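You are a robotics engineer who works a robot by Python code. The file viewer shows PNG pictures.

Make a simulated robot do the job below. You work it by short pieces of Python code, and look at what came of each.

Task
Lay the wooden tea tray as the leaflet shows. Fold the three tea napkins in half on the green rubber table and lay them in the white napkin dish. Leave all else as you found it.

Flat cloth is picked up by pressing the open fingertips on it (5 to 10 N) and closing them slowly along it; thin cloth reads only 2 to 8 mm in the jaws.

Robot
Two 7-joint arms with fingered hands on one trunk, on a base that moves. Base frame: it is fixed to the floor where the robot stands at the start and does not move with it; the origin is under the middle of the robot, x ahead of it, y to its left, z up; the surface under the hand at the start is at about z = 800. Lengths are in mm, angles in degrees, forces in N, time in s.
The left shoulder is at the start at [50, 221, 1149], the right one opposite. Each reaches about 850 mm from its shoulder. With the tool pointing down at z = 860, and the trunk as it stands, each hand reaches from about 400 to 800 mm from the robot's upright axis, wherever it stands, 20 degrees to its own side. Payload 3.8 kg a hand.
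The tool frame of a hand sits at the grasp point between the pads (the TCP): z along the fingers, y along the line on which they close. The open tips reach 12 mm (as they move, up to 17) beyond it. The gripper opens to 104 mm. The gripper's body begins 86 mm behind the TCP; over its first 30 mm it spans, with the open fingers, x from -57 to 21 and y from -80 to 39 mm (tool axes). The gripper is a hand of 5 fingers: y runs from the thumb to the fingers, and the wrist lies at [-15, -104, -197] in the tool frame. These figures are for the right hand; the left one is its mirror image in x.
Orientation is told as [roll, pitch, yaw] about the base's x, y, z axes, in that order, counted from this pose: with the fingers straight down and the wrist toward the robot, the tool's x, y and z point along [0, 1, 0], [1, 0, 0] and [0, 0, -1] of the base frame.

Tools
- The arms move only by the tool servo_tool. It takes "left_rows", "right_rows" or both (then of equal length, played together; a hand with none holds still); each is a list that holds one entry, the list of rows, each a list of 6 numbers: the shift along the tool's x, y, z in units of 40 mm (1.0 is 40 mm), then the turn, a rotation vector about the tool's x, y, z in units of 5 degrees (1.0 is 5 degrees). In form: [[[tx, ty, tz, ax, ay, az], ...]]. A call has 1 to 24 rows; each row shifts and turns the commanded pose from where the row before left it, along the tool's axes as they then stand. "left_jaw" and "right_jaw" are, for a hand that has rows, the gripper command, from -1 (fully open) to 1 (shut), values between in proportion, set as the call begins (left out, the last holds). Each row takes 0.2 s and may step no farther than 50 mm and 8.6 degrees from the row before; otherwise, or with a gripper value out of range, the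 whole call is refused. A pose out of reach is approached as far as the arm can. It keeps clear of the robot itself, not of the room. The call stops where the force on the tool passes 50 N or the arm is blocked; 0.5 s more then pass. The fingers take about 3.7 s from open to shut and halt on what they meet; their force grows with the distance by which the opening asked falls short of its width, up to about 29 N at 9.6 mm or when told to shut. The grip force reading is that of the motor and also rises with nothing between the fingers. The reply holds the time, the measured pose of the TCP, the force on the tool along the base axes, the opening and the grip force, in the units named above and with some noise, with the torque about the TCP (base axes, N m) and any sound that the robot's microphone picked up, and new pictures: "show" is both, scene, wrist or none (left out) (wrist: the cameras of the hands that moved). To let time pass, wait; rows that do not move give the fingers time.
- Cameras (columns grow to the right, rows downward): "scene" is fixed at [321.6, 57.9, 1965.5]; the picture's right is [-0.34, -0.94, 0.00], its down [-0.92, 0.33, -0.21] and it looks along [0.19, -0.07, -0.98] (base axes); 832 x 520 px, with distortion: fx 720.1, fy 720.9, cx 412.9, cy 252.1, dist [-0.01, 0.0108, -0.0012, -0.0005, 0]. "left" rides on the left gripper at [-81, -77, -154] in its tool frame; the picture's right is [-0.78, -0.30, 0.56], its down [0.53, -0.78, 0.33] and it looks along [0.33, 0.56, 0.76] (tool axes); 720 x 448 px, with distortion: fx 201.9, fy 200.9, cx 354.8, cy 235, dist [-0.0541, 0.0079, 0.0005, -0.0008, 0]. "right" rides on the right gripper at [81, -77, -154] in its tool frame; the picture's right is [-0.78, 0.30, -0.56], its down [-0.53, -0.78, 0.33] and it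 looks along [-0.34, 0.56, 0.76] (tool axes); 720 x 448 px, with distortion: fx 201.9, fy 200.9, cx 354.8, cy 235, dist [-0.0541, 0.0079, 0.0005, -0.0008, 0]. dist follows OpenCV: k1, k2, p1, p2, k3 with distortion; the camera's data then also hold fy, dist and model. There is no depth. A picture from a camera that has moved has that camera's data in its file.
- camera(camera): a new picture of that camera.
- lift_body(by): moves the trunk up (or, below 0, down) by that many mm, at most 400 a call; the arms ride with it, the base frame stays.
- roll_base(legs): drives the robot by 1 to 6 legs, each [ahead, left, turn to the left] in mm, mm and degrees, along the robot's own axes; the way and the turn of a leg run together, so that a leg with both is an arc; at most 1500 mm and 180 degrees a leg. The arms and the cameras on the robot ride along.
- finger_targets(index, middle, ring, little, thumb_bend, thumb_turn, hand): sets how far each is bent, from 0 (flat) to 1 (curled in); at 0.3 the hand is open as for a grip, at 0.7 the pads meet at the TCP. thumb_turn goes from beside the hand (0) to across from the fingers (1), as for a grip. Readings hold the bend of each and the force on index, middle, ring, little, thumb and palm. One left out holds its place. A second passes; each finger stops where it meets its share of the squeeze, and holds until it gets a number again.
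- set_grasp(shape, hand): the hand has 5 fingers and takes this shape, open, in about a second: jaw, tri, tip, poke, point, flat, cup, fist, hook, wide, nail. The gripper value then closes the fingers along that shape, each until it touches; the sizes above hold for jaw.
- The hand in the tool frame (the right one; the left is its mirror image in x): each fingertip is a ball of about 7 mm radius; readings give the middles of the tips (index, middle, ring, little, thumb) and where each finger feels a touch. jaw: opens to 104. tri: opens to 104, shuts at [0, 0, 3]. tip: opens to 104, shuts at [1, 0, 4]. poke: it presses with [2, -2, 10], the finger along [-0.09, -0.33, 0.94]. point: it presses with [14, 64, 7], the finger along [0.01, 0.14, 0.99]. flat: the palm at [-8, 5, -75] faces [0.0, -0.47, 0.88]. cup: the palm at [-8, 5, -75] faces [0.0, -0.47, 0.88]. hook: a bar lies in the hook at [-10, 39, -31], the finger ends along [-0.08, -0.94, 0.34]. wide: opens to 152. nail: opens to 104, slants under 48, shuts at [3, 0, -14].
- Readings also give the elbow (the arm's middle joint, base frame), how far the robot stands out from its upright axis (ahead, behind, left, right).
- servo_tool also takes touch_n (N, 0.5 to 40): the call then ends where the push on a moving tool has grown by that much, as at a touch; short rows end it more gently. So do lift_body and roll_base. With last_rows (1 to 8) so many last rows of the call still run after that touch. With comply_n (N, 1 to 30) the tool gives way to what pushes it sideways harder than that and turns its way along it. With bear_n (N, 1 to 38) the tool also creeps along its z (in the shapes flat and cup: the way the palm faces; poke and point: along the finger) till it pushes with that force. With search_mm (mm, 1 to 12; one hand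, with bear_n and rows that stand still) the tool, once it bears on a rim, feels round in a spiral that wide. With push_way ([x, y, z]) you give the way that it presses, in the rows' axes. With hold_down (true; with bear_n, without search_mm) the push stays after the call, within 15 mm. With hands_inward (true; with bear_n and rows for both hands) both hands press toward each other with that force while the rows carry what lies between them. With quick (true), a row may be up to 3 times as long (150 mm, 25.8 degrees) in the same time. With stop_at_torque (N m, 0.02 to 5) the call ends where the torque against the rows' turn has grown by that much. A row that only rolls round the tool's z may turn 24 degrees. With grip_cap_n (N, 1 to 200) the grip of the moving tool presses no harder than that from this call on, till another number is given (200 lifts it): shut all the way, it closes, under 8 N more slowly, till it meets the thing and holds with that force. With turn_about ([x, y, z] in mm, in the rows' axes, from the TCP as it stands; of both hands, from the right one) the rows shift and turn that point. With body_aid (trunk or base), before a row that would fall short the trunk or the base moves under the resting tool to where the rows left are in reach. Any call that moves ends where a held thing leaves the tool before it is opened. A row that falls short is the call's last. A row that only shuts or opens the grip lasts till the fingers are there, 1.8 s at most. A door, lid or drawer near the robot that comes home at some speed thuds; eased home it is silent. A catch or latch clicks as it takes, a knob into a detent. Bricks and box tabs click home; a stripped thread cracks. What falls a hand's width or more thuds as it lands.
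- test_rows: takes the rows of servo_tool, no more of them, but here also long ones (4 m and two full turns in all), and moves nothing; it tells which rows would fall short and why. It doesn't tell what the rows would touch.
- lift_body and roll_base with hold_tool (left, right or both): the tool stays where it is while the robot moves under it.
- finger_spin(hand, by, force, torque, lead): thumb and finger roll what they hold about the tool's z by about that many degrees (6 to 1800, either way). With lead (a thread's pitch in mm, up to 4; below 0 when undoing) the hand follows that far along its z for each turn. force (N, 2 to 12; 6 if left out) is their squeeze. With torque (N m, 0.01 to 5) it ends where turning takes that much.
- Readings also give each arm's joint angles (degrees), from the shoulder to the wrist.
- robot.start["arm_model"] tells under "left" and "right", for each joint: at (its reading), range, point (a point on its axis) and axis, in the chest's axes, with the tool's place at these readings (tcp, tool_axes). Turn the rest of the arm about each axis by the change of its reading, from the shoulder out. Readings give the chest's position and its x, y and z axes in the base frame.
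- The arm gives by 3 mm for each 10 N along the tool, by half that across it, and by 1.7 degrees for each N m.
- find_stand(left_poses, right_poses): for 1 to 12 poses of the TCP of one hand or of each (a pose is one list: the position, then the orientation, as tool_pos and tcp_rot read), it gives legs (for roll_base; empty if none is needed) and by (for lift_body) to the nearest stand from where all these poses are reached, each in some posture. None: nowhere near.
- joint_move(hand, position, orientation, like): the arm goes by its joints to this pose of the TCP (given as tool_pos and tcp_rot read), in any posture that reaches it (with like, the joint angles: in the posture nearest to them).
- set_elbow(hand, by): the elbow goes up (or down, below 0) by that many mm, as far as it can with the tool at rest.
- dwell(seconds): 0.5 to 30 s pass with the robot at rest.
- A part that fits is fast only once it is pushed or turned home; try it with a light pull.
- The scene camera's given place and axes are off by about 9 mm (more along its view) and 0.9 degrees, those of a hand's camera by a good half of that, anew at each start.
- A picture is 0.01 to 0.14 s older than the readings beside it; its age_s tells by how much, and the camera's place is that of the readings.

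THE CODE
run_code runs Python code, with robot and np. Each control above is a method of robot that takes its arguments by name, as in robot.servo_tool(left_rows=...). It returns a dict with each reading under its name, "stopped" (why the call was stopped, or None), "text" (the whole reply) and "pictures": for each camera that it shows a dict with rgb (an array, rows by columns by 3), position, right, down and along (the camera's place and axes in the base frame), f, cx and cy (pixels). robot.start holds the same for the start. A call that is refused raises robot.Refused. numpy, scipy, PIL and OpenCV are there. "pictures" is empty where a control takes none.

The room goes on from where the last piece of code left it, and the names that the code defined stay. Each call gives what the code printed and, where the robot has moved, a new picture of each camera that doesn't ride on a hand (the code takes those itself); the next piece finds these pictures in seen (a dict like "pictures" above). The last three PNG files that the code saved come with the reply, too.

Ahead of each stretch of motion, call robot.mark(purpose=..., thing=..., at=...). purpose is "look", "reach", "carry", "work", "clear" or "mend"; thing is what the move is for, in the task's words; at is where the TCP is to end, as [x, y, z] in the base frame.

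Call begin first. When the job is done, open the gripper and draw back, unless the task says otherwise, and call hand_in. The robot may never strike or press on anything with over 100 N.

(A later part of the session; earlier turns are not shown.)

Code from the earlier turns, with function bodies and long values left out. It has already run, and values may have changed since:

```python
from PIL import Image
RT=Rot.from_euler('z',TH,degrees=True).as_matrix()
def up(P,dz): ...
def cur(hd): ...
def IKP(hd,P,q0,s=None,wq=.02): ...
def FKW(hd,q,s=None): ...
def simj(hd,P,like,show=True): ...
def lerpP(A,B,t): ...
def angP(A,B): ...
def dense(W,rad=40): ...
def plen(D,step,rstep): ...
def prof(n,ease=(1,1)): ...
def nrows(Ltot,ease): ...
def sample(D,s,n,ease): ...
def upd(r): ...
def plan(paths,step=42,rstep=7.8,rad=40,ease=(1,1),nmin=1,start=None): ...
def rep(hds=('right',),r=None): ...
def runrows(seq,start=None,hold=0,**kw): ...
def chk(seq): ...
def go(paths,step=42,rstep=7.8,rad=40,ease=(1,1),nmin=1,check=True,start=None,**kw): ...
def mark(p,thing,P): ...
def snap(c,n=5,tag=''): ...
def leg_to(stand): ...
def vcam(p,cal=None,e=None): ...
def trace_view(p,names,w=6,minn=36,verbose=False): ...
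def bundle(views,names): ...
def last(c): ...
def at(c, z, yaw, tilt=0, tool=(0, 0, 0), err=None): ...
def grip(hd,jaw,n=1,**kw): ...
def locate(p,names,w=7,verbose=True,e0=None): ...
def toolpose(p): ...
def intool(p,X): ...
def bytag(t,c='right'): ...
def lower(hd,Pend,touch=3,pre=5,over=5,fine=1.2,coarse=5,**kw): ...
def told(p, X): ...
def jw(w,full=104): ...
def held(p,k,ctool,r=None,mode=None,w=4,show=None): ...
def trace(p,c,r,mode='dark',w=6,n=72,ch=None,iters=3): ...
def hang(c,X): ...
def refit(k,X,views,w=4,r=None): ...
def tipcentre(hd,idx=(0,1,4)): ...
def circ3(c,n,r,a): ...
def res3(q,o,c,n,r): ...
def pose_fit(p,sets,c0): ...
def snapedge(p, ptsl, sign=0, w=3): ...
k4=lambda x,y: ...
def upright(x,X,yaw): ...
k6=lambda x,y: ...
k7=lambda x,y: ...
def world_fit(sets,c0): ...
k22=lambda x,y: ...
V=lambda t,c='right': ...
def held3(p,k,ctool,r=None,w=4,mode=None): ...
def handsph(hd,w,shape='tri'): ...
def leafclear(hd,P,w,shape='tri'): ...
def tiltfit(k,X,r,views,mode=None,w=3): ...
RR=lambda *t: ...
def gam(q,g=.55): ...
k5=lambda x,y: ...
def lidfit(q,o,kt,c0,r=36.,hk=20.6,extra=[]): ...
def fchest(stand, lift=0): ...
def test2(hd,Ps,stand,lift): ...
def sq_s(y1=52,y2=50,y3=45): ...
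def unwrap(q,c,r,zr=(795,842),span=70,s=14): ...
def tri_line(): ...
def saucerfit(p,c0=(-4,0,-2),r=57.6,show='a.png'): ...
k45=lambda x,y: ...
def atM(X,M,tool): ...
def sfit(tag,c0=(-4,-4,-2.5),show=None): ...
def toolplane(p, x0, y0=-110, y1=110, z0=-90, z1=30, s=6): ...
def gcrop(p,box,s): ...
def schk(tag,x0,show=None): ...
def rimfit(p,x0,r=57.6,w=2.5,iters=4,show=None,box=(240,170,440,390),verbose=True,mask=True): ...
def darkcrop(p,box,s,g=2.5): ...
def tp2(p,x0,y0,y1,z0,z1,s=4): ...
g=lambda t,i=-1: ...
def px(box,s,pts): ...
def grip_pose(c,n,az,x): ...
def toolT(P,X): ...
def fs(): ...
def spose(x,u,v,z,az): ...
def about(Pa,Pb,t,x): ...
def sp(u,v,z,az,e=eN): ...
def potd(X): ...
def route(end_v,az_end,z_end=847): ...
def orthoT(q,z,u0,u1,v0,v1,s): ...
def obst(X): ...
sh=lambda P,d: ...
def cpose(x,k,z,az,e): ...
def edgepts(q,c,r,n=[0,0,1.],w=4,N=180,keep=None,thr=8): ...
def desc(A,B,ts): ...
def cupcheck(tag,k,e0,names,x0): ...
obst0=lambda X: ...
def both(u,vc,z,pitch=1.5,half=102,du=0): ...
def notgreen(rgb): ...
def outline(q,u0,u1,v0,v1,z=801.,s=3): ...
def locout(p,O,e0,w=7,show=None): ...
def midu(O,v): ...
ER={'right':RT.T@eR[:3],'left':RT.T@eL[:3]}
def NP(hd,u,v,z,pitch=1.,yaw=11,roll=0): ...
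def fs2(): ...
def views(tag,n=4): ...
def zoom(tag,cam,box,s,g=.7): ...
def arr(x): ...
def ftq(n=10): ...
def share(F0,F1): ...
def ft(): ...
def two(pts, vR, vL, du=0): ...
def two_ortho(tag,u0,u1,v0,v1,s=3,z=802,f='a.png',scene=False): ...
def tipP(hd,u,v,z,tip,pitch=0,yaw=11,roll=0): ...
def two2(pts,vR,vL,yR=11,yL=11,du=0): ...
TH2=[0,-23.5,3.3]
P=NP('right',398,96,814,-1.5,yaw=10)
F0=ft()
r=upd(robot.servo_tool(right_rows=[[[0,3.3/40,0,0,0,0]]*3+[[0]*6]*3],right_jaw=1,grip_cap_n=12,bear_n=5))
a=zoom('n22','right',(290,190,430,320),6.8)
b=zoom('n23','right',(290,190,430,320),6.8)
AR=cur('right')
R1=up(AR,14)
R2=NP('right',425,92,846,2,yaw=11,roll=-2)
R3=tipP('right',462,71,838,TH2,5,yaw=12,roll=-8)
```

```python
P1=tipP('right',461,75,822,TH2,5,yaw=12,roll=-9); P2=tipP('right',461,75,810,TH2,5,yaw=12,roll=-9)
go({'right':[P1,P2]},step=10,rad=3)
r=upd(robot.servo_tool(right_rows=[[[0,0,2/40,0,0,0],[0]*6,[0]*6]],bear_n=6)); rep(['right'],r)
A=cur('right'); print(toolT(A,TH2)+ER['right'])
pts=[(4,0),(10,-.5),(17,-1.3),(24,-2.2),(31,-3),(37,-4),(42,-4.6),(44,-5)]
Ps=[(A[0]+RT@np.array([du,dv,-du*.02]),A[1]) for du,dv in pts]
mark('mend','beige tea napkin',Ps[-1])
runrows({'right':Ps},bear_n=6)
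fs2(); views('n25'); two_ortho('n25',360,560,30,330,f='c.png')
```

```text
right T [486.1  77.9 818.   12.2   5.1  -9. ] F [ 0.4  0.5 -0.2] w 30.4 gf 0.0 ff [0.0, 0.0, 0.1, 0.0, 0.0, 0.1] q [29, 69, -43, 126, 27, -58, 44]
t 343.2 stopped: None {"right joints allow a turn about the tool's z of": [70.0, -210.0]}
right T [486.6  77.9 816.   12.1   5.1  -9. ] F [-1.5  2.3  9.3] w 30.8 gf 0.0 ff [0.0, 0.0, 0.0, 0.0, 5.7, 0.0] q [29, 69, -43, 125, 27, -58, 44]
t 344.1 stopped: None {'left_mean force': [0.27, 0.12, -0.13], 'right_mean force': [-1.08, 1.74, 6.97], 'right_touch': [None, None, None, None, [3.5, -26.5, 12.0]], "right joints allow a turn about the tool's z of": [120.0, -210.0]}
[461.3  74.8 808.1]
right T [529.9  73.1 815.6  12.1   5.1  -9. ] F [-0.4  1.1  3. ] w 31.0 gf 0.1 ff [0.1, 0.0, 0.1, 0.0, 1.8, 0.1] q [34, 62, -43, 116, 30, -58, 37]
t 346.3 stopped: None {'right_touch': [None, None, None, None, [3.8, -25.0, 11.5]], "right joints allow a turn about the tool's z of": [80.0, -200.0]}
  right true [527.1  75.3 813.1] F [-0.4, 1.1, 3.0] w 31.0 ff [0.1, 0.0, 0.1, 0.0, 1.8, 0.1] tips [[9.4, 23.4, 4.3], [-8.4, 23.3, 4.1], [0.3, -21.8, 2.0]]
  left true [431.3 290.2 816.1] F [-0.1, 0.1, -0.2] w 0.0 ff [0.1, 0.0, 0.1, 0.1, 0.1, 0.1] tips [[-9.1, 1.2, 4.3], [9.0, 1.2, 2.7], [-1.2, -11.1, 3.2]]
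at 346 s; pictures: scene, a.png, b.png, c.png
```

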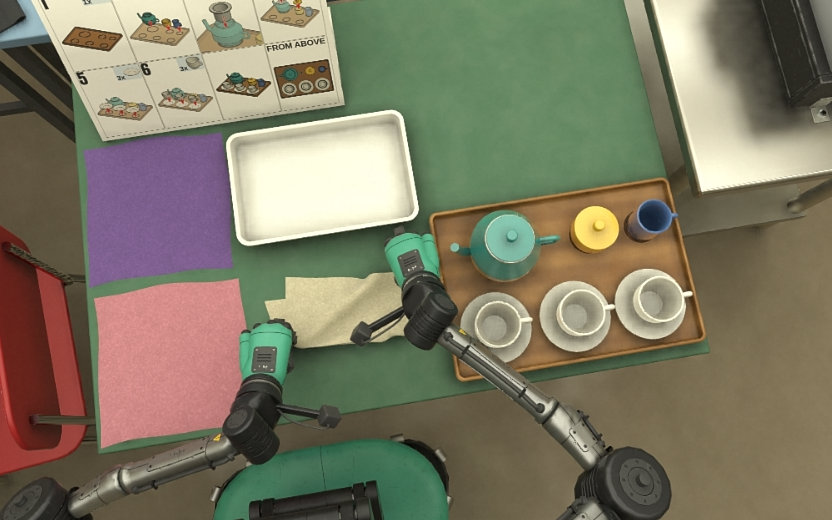

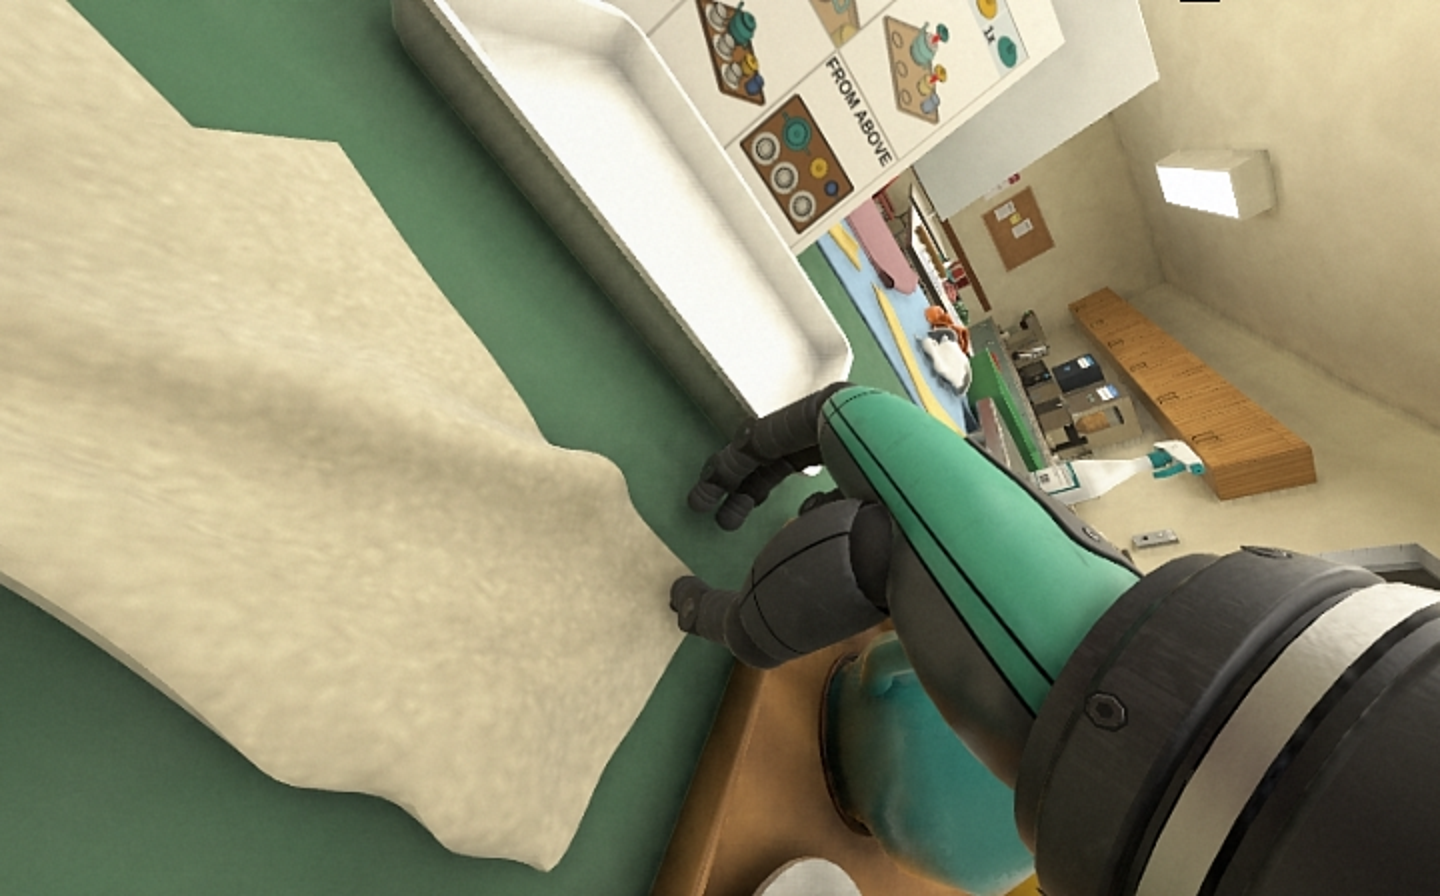

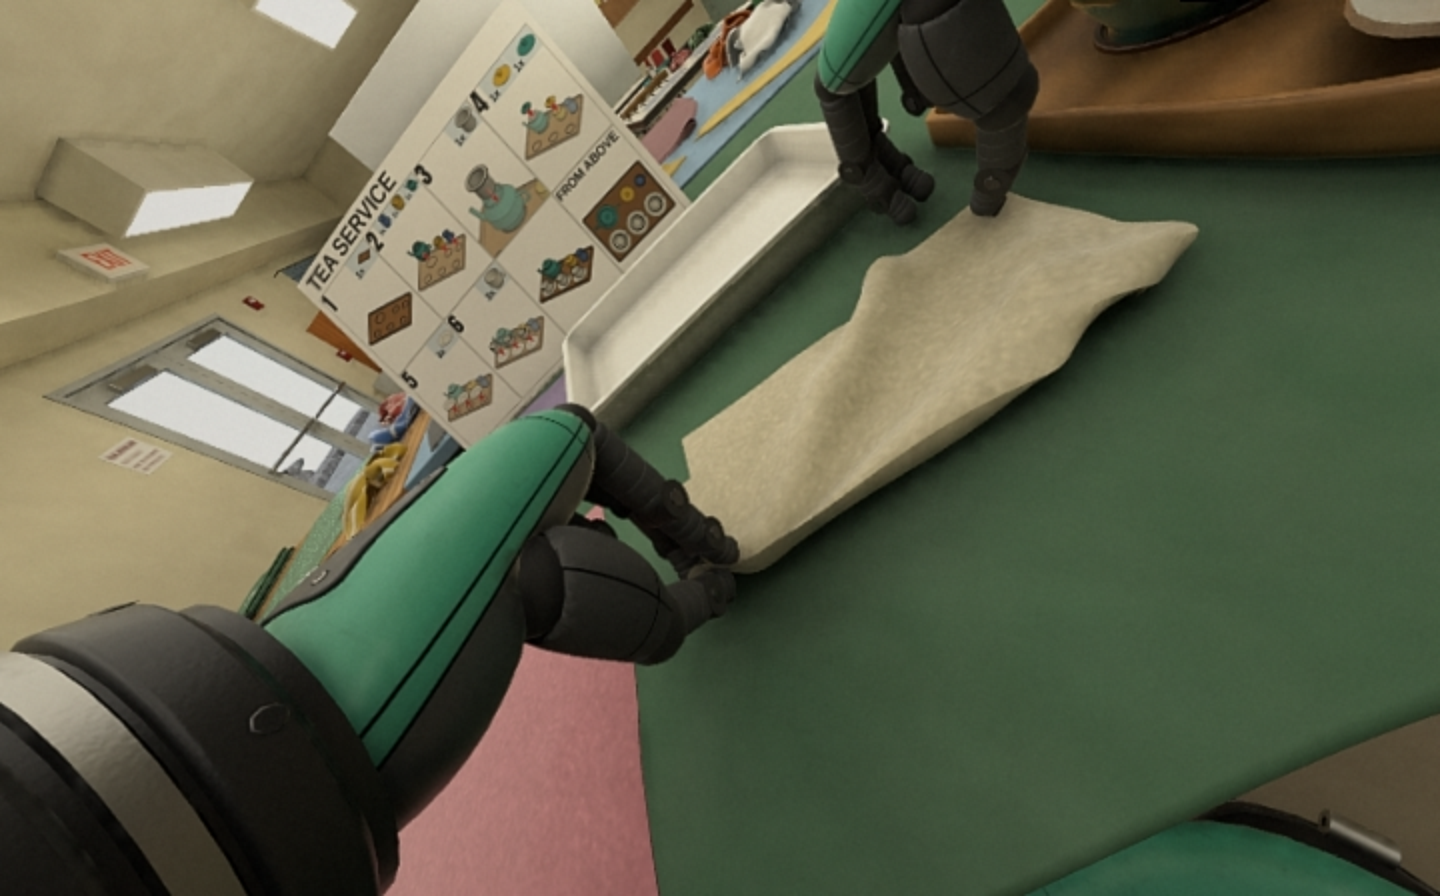

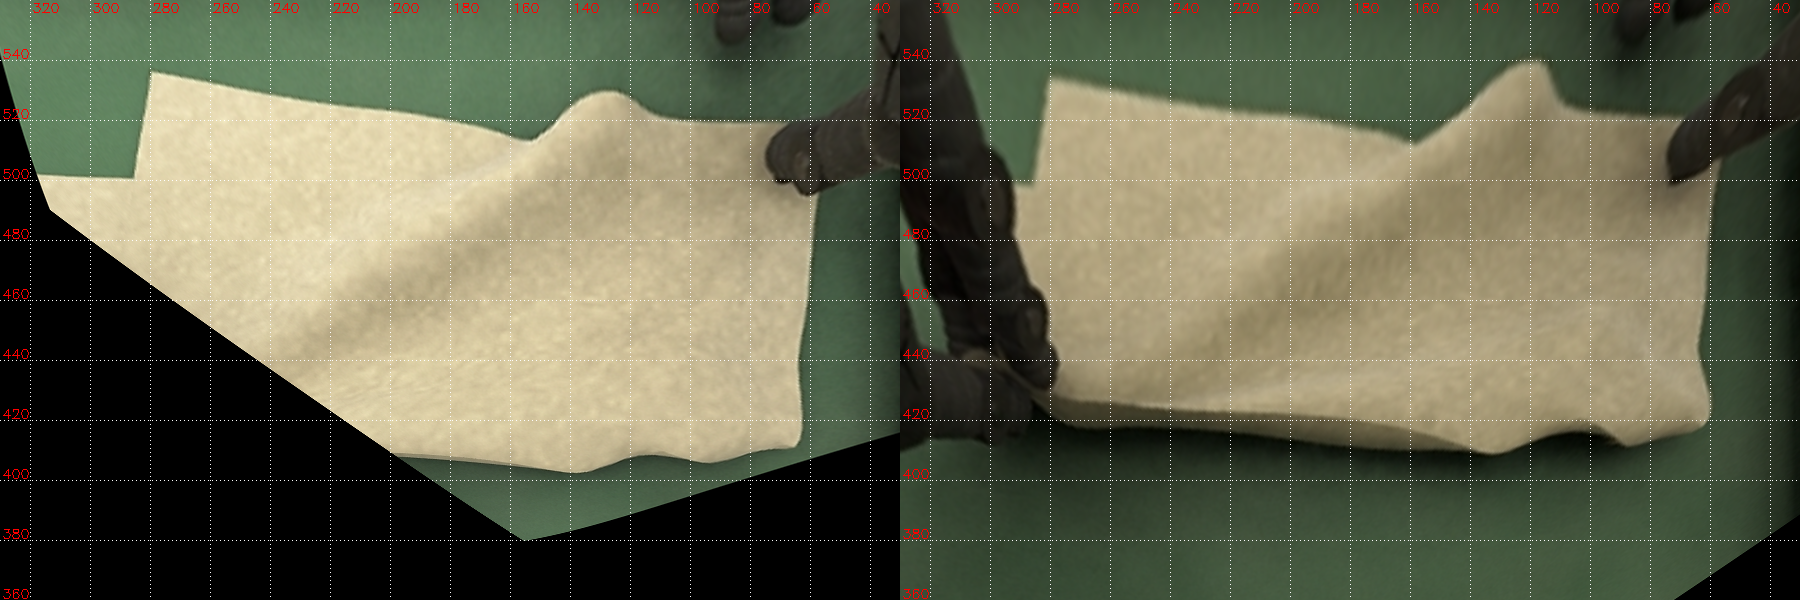

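```python
AR=cur('right')
R1=up(AR,14); R2=NP('right',480,85,842,3,yaw=11,roll=-4); R3=NP('right',415,95,838,-1,yaw=9); R4=NP('right',415,95,815,-1.2,yaw=9)
mark('mend','beige tea napkin',up(R4,-4))
go({'right':[R1,R2,R3,R4]},step=18,rad=12,right_jaw=jw(32))
F0=ft()
r=upd(robot.servo_tool(right_rows=[[[0]*6]*3],bear_n=6)); rep(['right'],r); share({'right':F0['right']},ft())
fs2(); views('n26'); two_ortho('n26',360,560,30,330,f='c.png')
```

```text
right T [417.9  92.7 815.8   9.3  -1.    0.2] F [0.4 0.5 0.1] w 30.8 gf 0.0 ff [0.0, 0.0, 0.0, 0.0, 0.0, 0.0] q [22, 80, -39, 134, 36, -55, 54]
t 348.9 stopped: None {"right joints allow a turn about the tool's z of": [110.0, -220.0]}
right T [418.6  92.7 814.    9.3  -0.6   0.2] F [0.  0.7 6.3] w 32.4 gf 0.1 ff [0.0, 0.0, 0.1, 0.0, 0.1, 0.0] q [22, 79, -40, 134, 35, -54, 54]
t 350.1 stopped: None {'left_mean force': [-0.03, 0.03, -0.12], 'right_mean force': [0.16, 0.48, 4.67], "right joints allow a turn about the tool's z of": [110.0, -220.0]}
right F tool [ 0.2 -0.5 -6.2] contact x,y -0.0 26.6 T [418.6  92.7 814.    9.3  -0.6   0.2] tips [[9.9, 22.0, 3.5], [-8.9, 21.9, 3.6], [-0.7, -23.8, 2.6]]
  right true [415.9  94.9 811.5] F [0.0, 0.7, 6.3] w 32.4 ff [0.0, 0.0, 0.1, 0.0, 0.1, 0.0] tips [[9.9, 22.0, 3.5], [-8.9, 21.9, 3.6], [-0.7, -23.8, 2.6]]
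  left true [431.  290.2 816. ] F [0.0, 0.1, 0.1] w 0.0 ff [0.1, 0.0, 0.0, 0.1, 0.0, 0.1] tips [[-9.1, 1.2, 4.3], [9.0, 1.2, 2.7], [-1.2, -11.1, 3.2]]
at 350 s; pictures: scene, a.png, b.png, c.png
```

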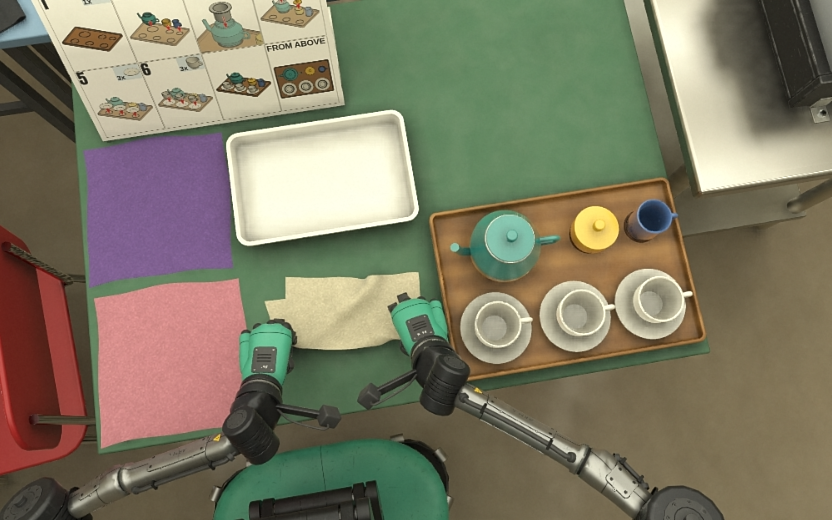

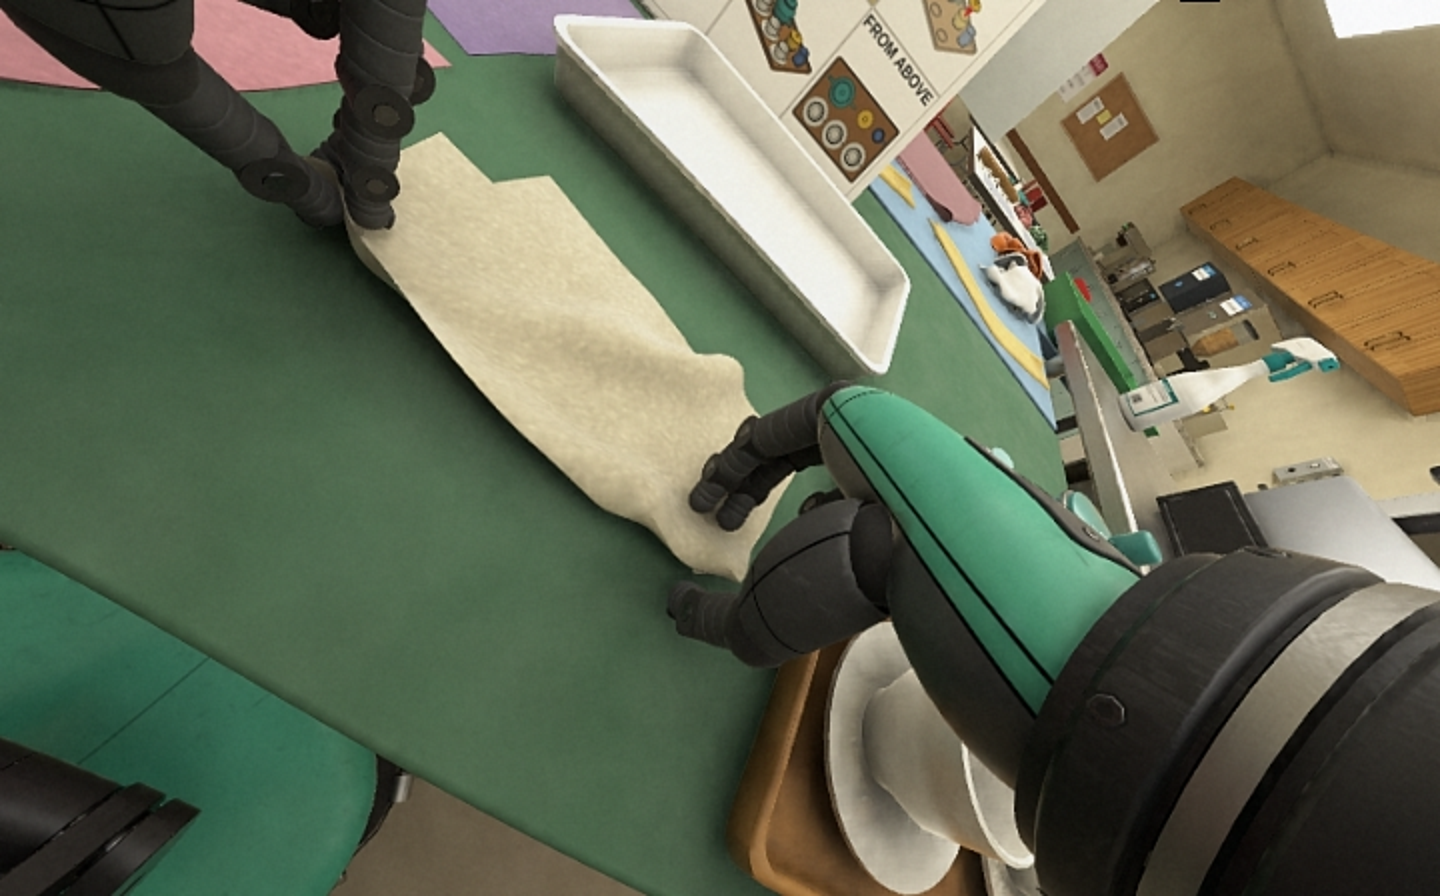

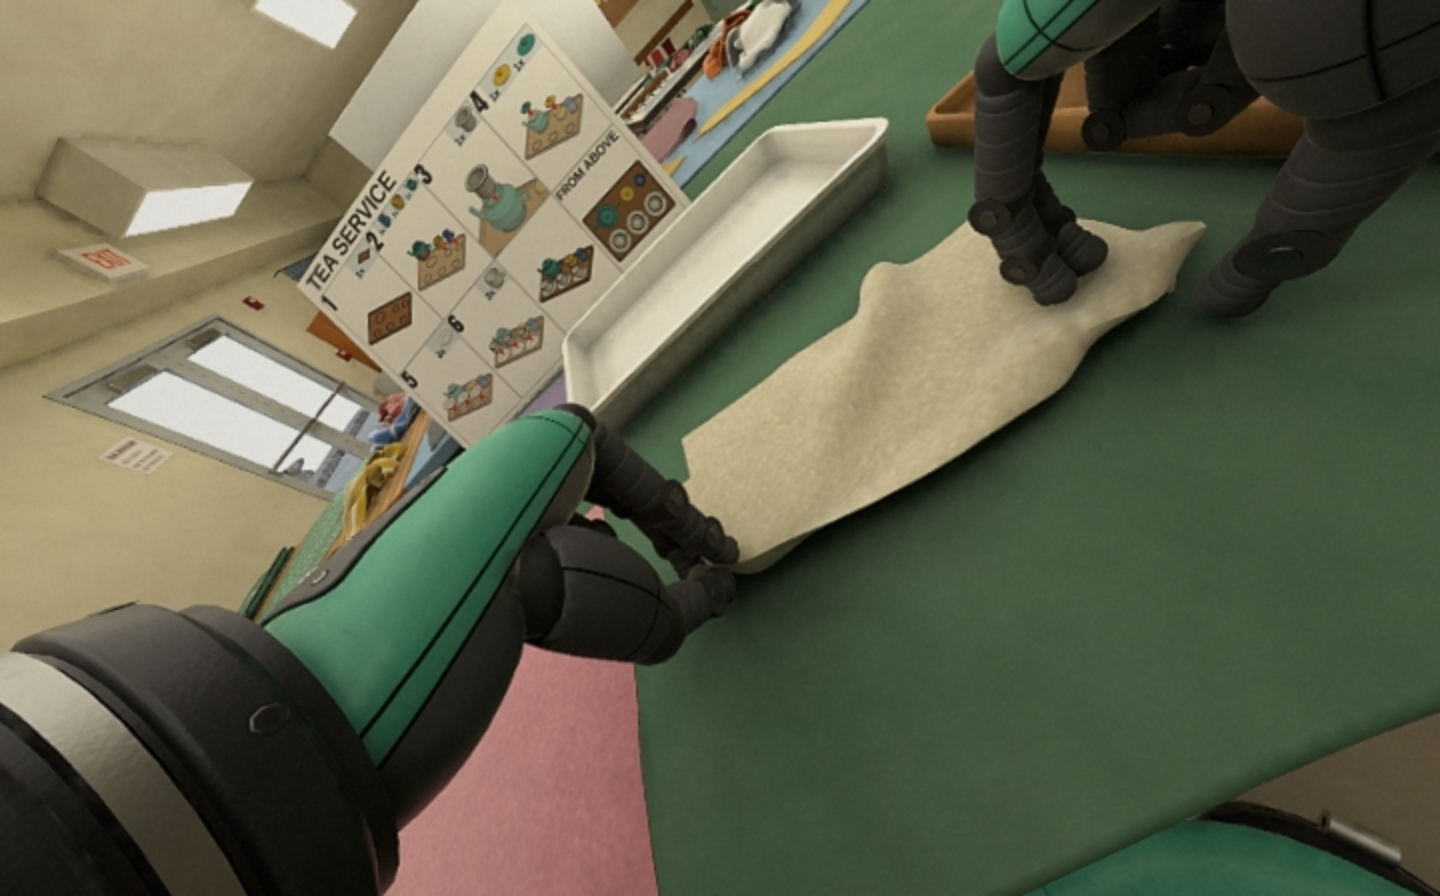

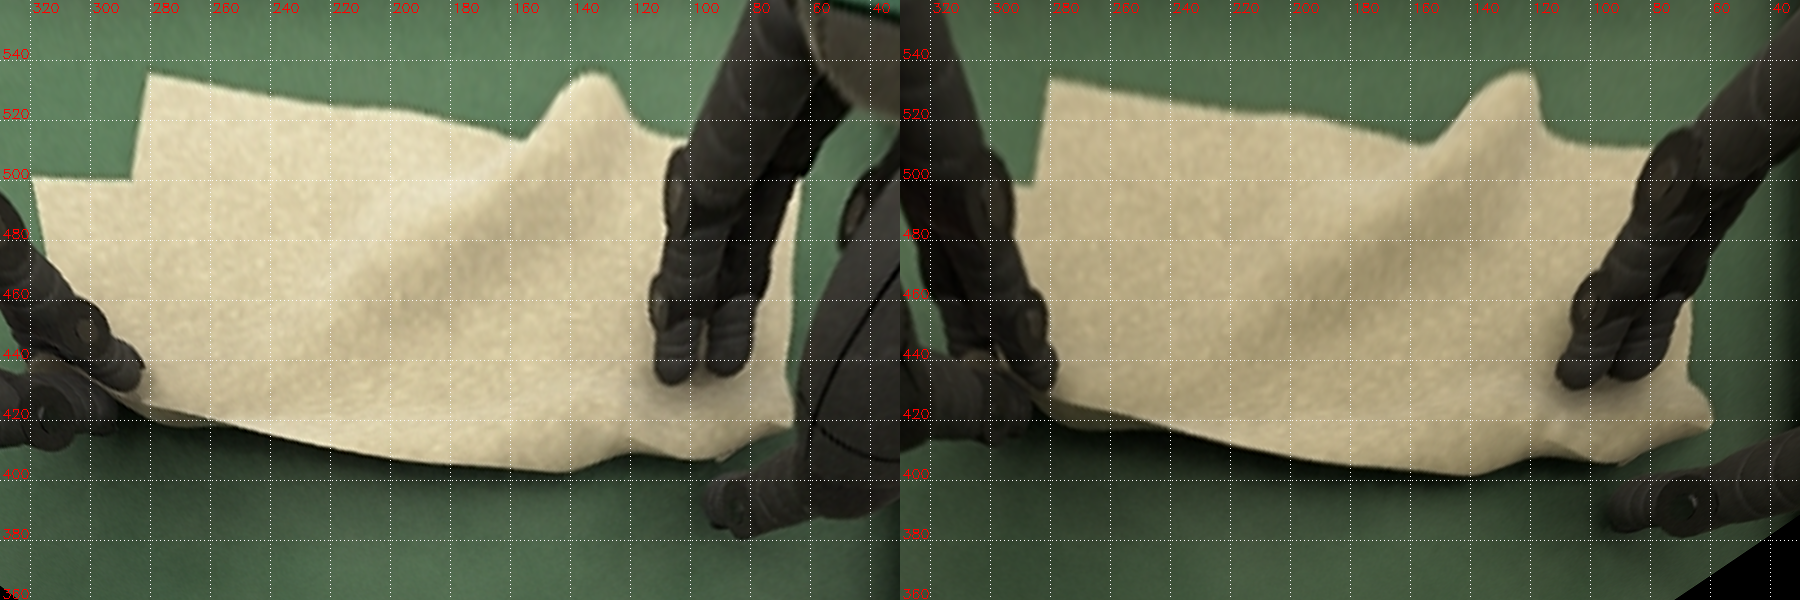

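```python
r=upd(robot.servo_tool(right_rows=[[[0,2/40,0,0,0,0]]*4+[[0]*6]*3],right_jaw=1,grip_cap_n=12,bear_n=6)); rep(['right'],r)
fs2(); views('n27'); two_ortho('n27',360,560,30,330,f='c.png')
```

```text
right T [426.7  93.8 814.6   9.3  -0.7   0.1] F [1.3 1.2 6.2] w 0.0 gf 12.4 ff [0.0, 0.1, 0.1, 0.0, 0.0, 0.0] q [23, 77, -39, 133, 36, -56, 52]
t 352.0 stopped: None {'left_mean force': [-0.06, 0.02, -0.06], 'right_mean force': [2.28, 0.43, 7.09], "right joints allow a turn about the tool's z of": [120.0, -220.0]}
  right true [423.9  96.  812.1] F [1.3, 1.2, 6.2] w 0.0 ff [0.0, 0.1, 0.1, 0.0, 0.0, 0.0] tips [[9.6, 9.1, 3.8], [-8.1, 7.2, 4.2], [0.3, -7.7, 4.0]]
  left true [430.9 290.2 816.2] F [0.0, 0.2, 0.0] w 0.0 ff [0.0, 0.0, 0.1, 0.0, 0.0, 0.0] tips [[-9.1, 1.2, 4.3], [9.0, 1.2, 2.7], [-1.2, -11.1, 3.2]]
at 352 s; pictures: scene, a.png, b.png, c.png
```

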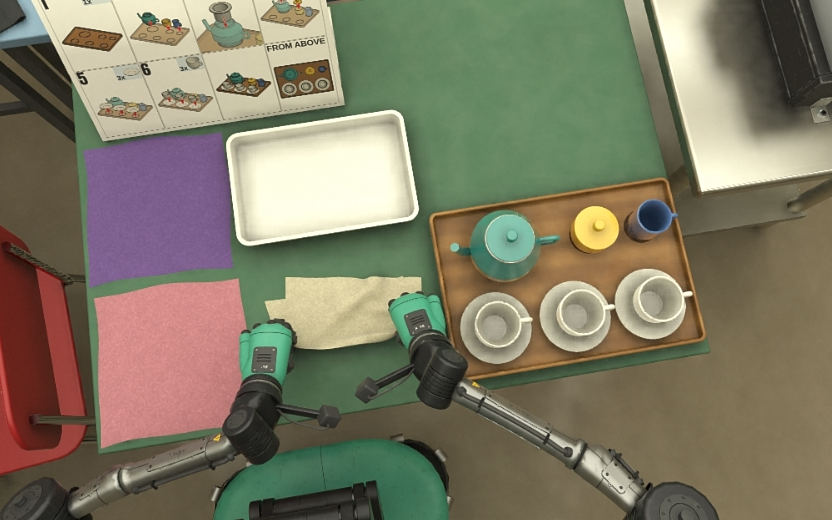

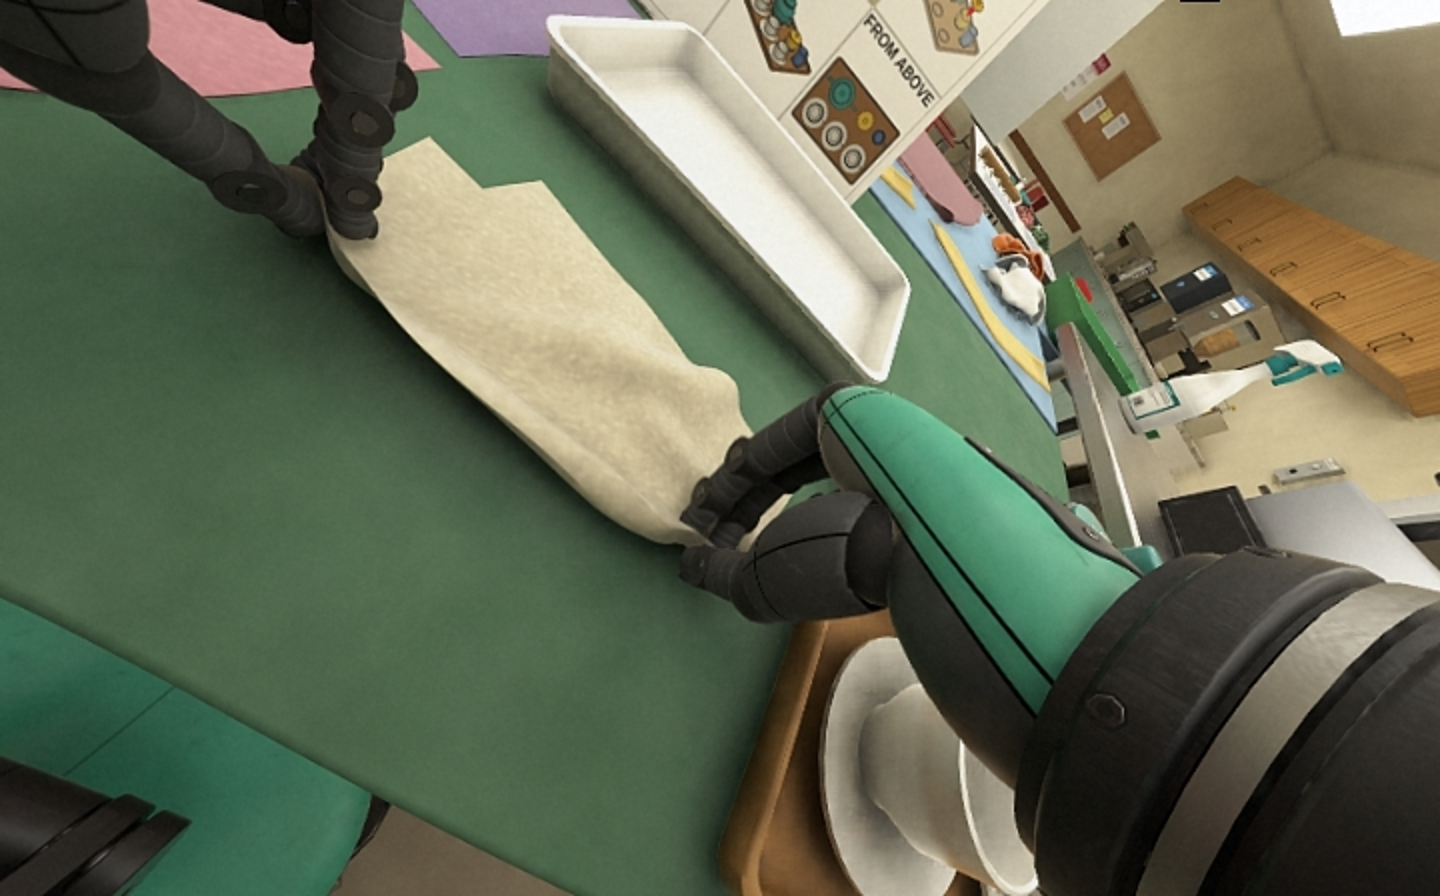

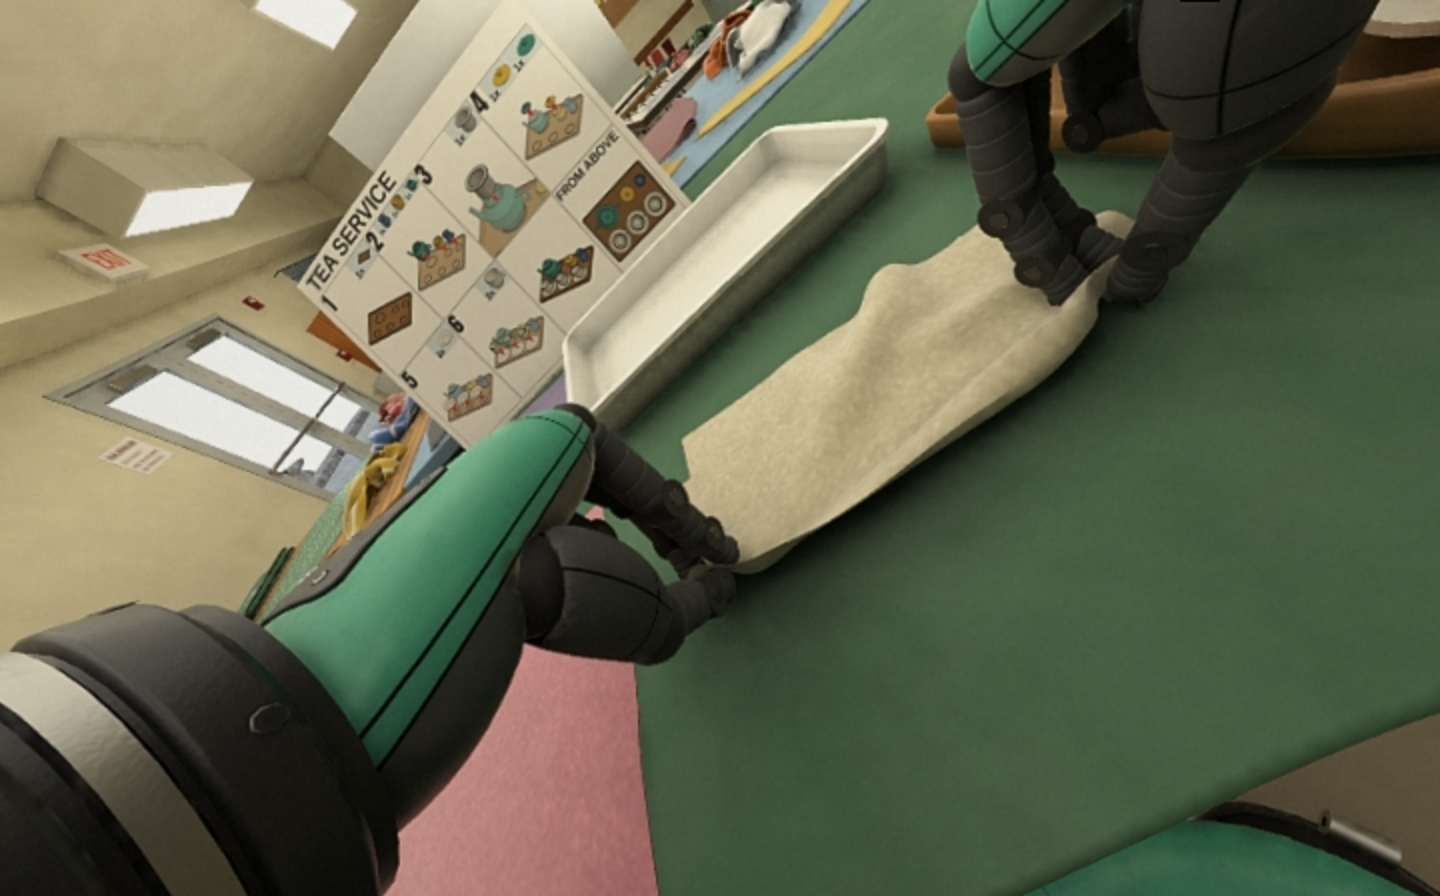

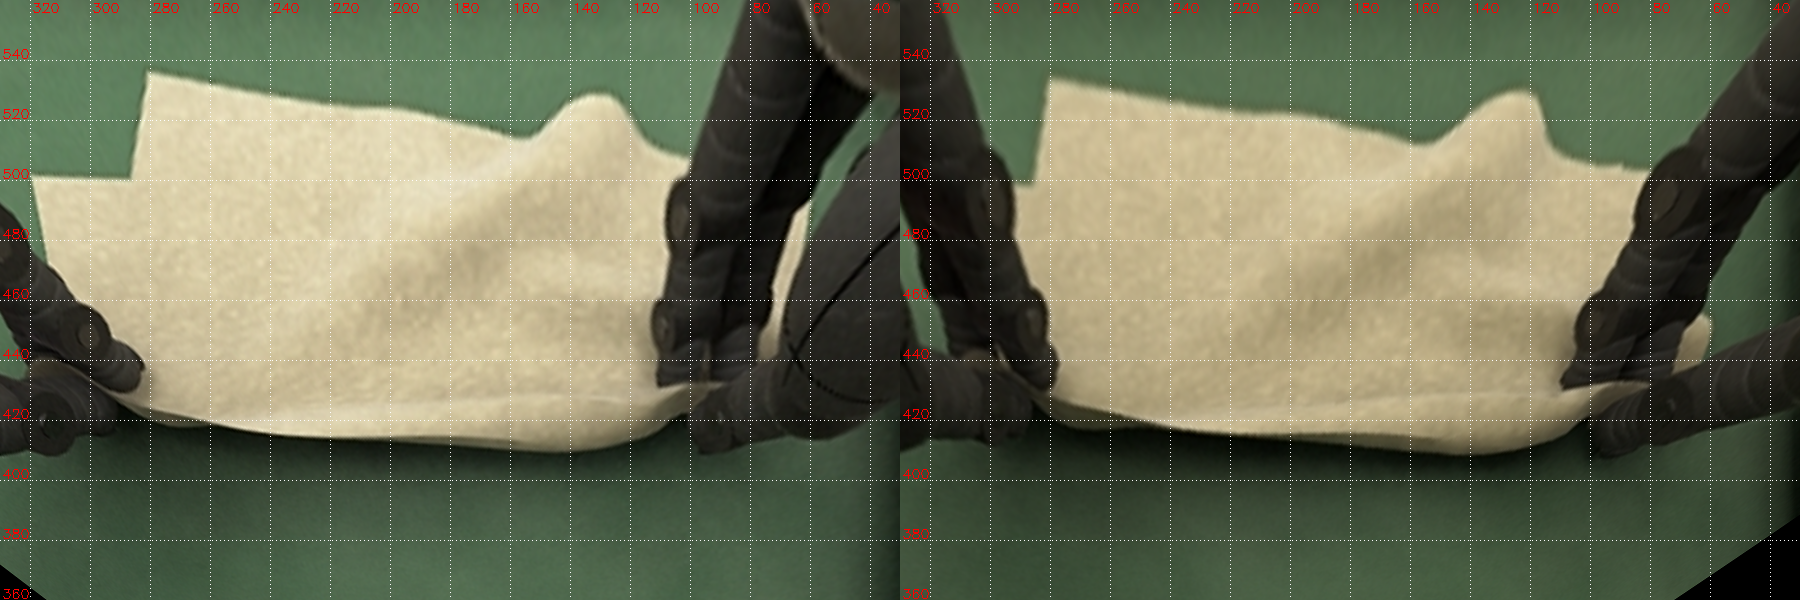

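```python
W={'right':[NP('right',435,96,860,0,yaw=10),NP('right',480,97,935,2),NP('right',520,97,962,3)],'left':[NP('left',440,291,860,6,yaw=10),NP('left',482,292,935,3),NP('left',520,293,962,3)]}
mark('carry','beige tea napkin',NP('right',725,97,822,2))
go(W,step=20,rad=25)
fs2(); views('n28'); Image.fromarray(orthoT(vcam(bytag('n28','scene')),900,440,620,30,340,4)).save('c.png')
```

```text
right T [523.7  94.7 961.3  10.8   2.4  -0.2] F [ 0.4  0.8 -0.2] w 0.0 gf 11.8 ff [0.0, 0.0, 0.0, 0.0, 0.0, 0.1] q [48, 62, -33, 121, 55, -76, 33]
left T [518.9 293.8 962.6 -10.8   3.1   0.1] F [ 0.  -0.2 -0.3] w 0.0 gf 11.8 ff [0.0, 0.0, 0.0, 0.1, 0.0, 0.1] q [62, 13, -53, 108, 24, -100, 50]
t 355.2 stopped: None {"left joints allow a turn about the tool's z of": [170.0, -30.0], "right joints allow a turn about the tool's z of": [140.0, -200.0]}
  right true [520.9  96.9 958.8] F [0.4, 0.8, -0.2] w 0.0 ff [0.0, 0.0, 0.0, 0.0, 0.0, 0.1] tips [[8.1, 7.4, 3.3], [-8.4, 5.5, 3.4], [0.6, -7.3, 3.4]]
  left true [521.5 293.4 961.5] F [0.0, -0.2, -0.3] w 0.0 ff [0.0, 0.0, 0.0, 0.1, 0.0, 0.1] tips [[-9.1, 1.2, 4.3], [9.0, 1.2, 2.7], [-1.2, -11.1, 3.2]]
at 356 s; pictures: scene, a.png, b.png, c.png
```

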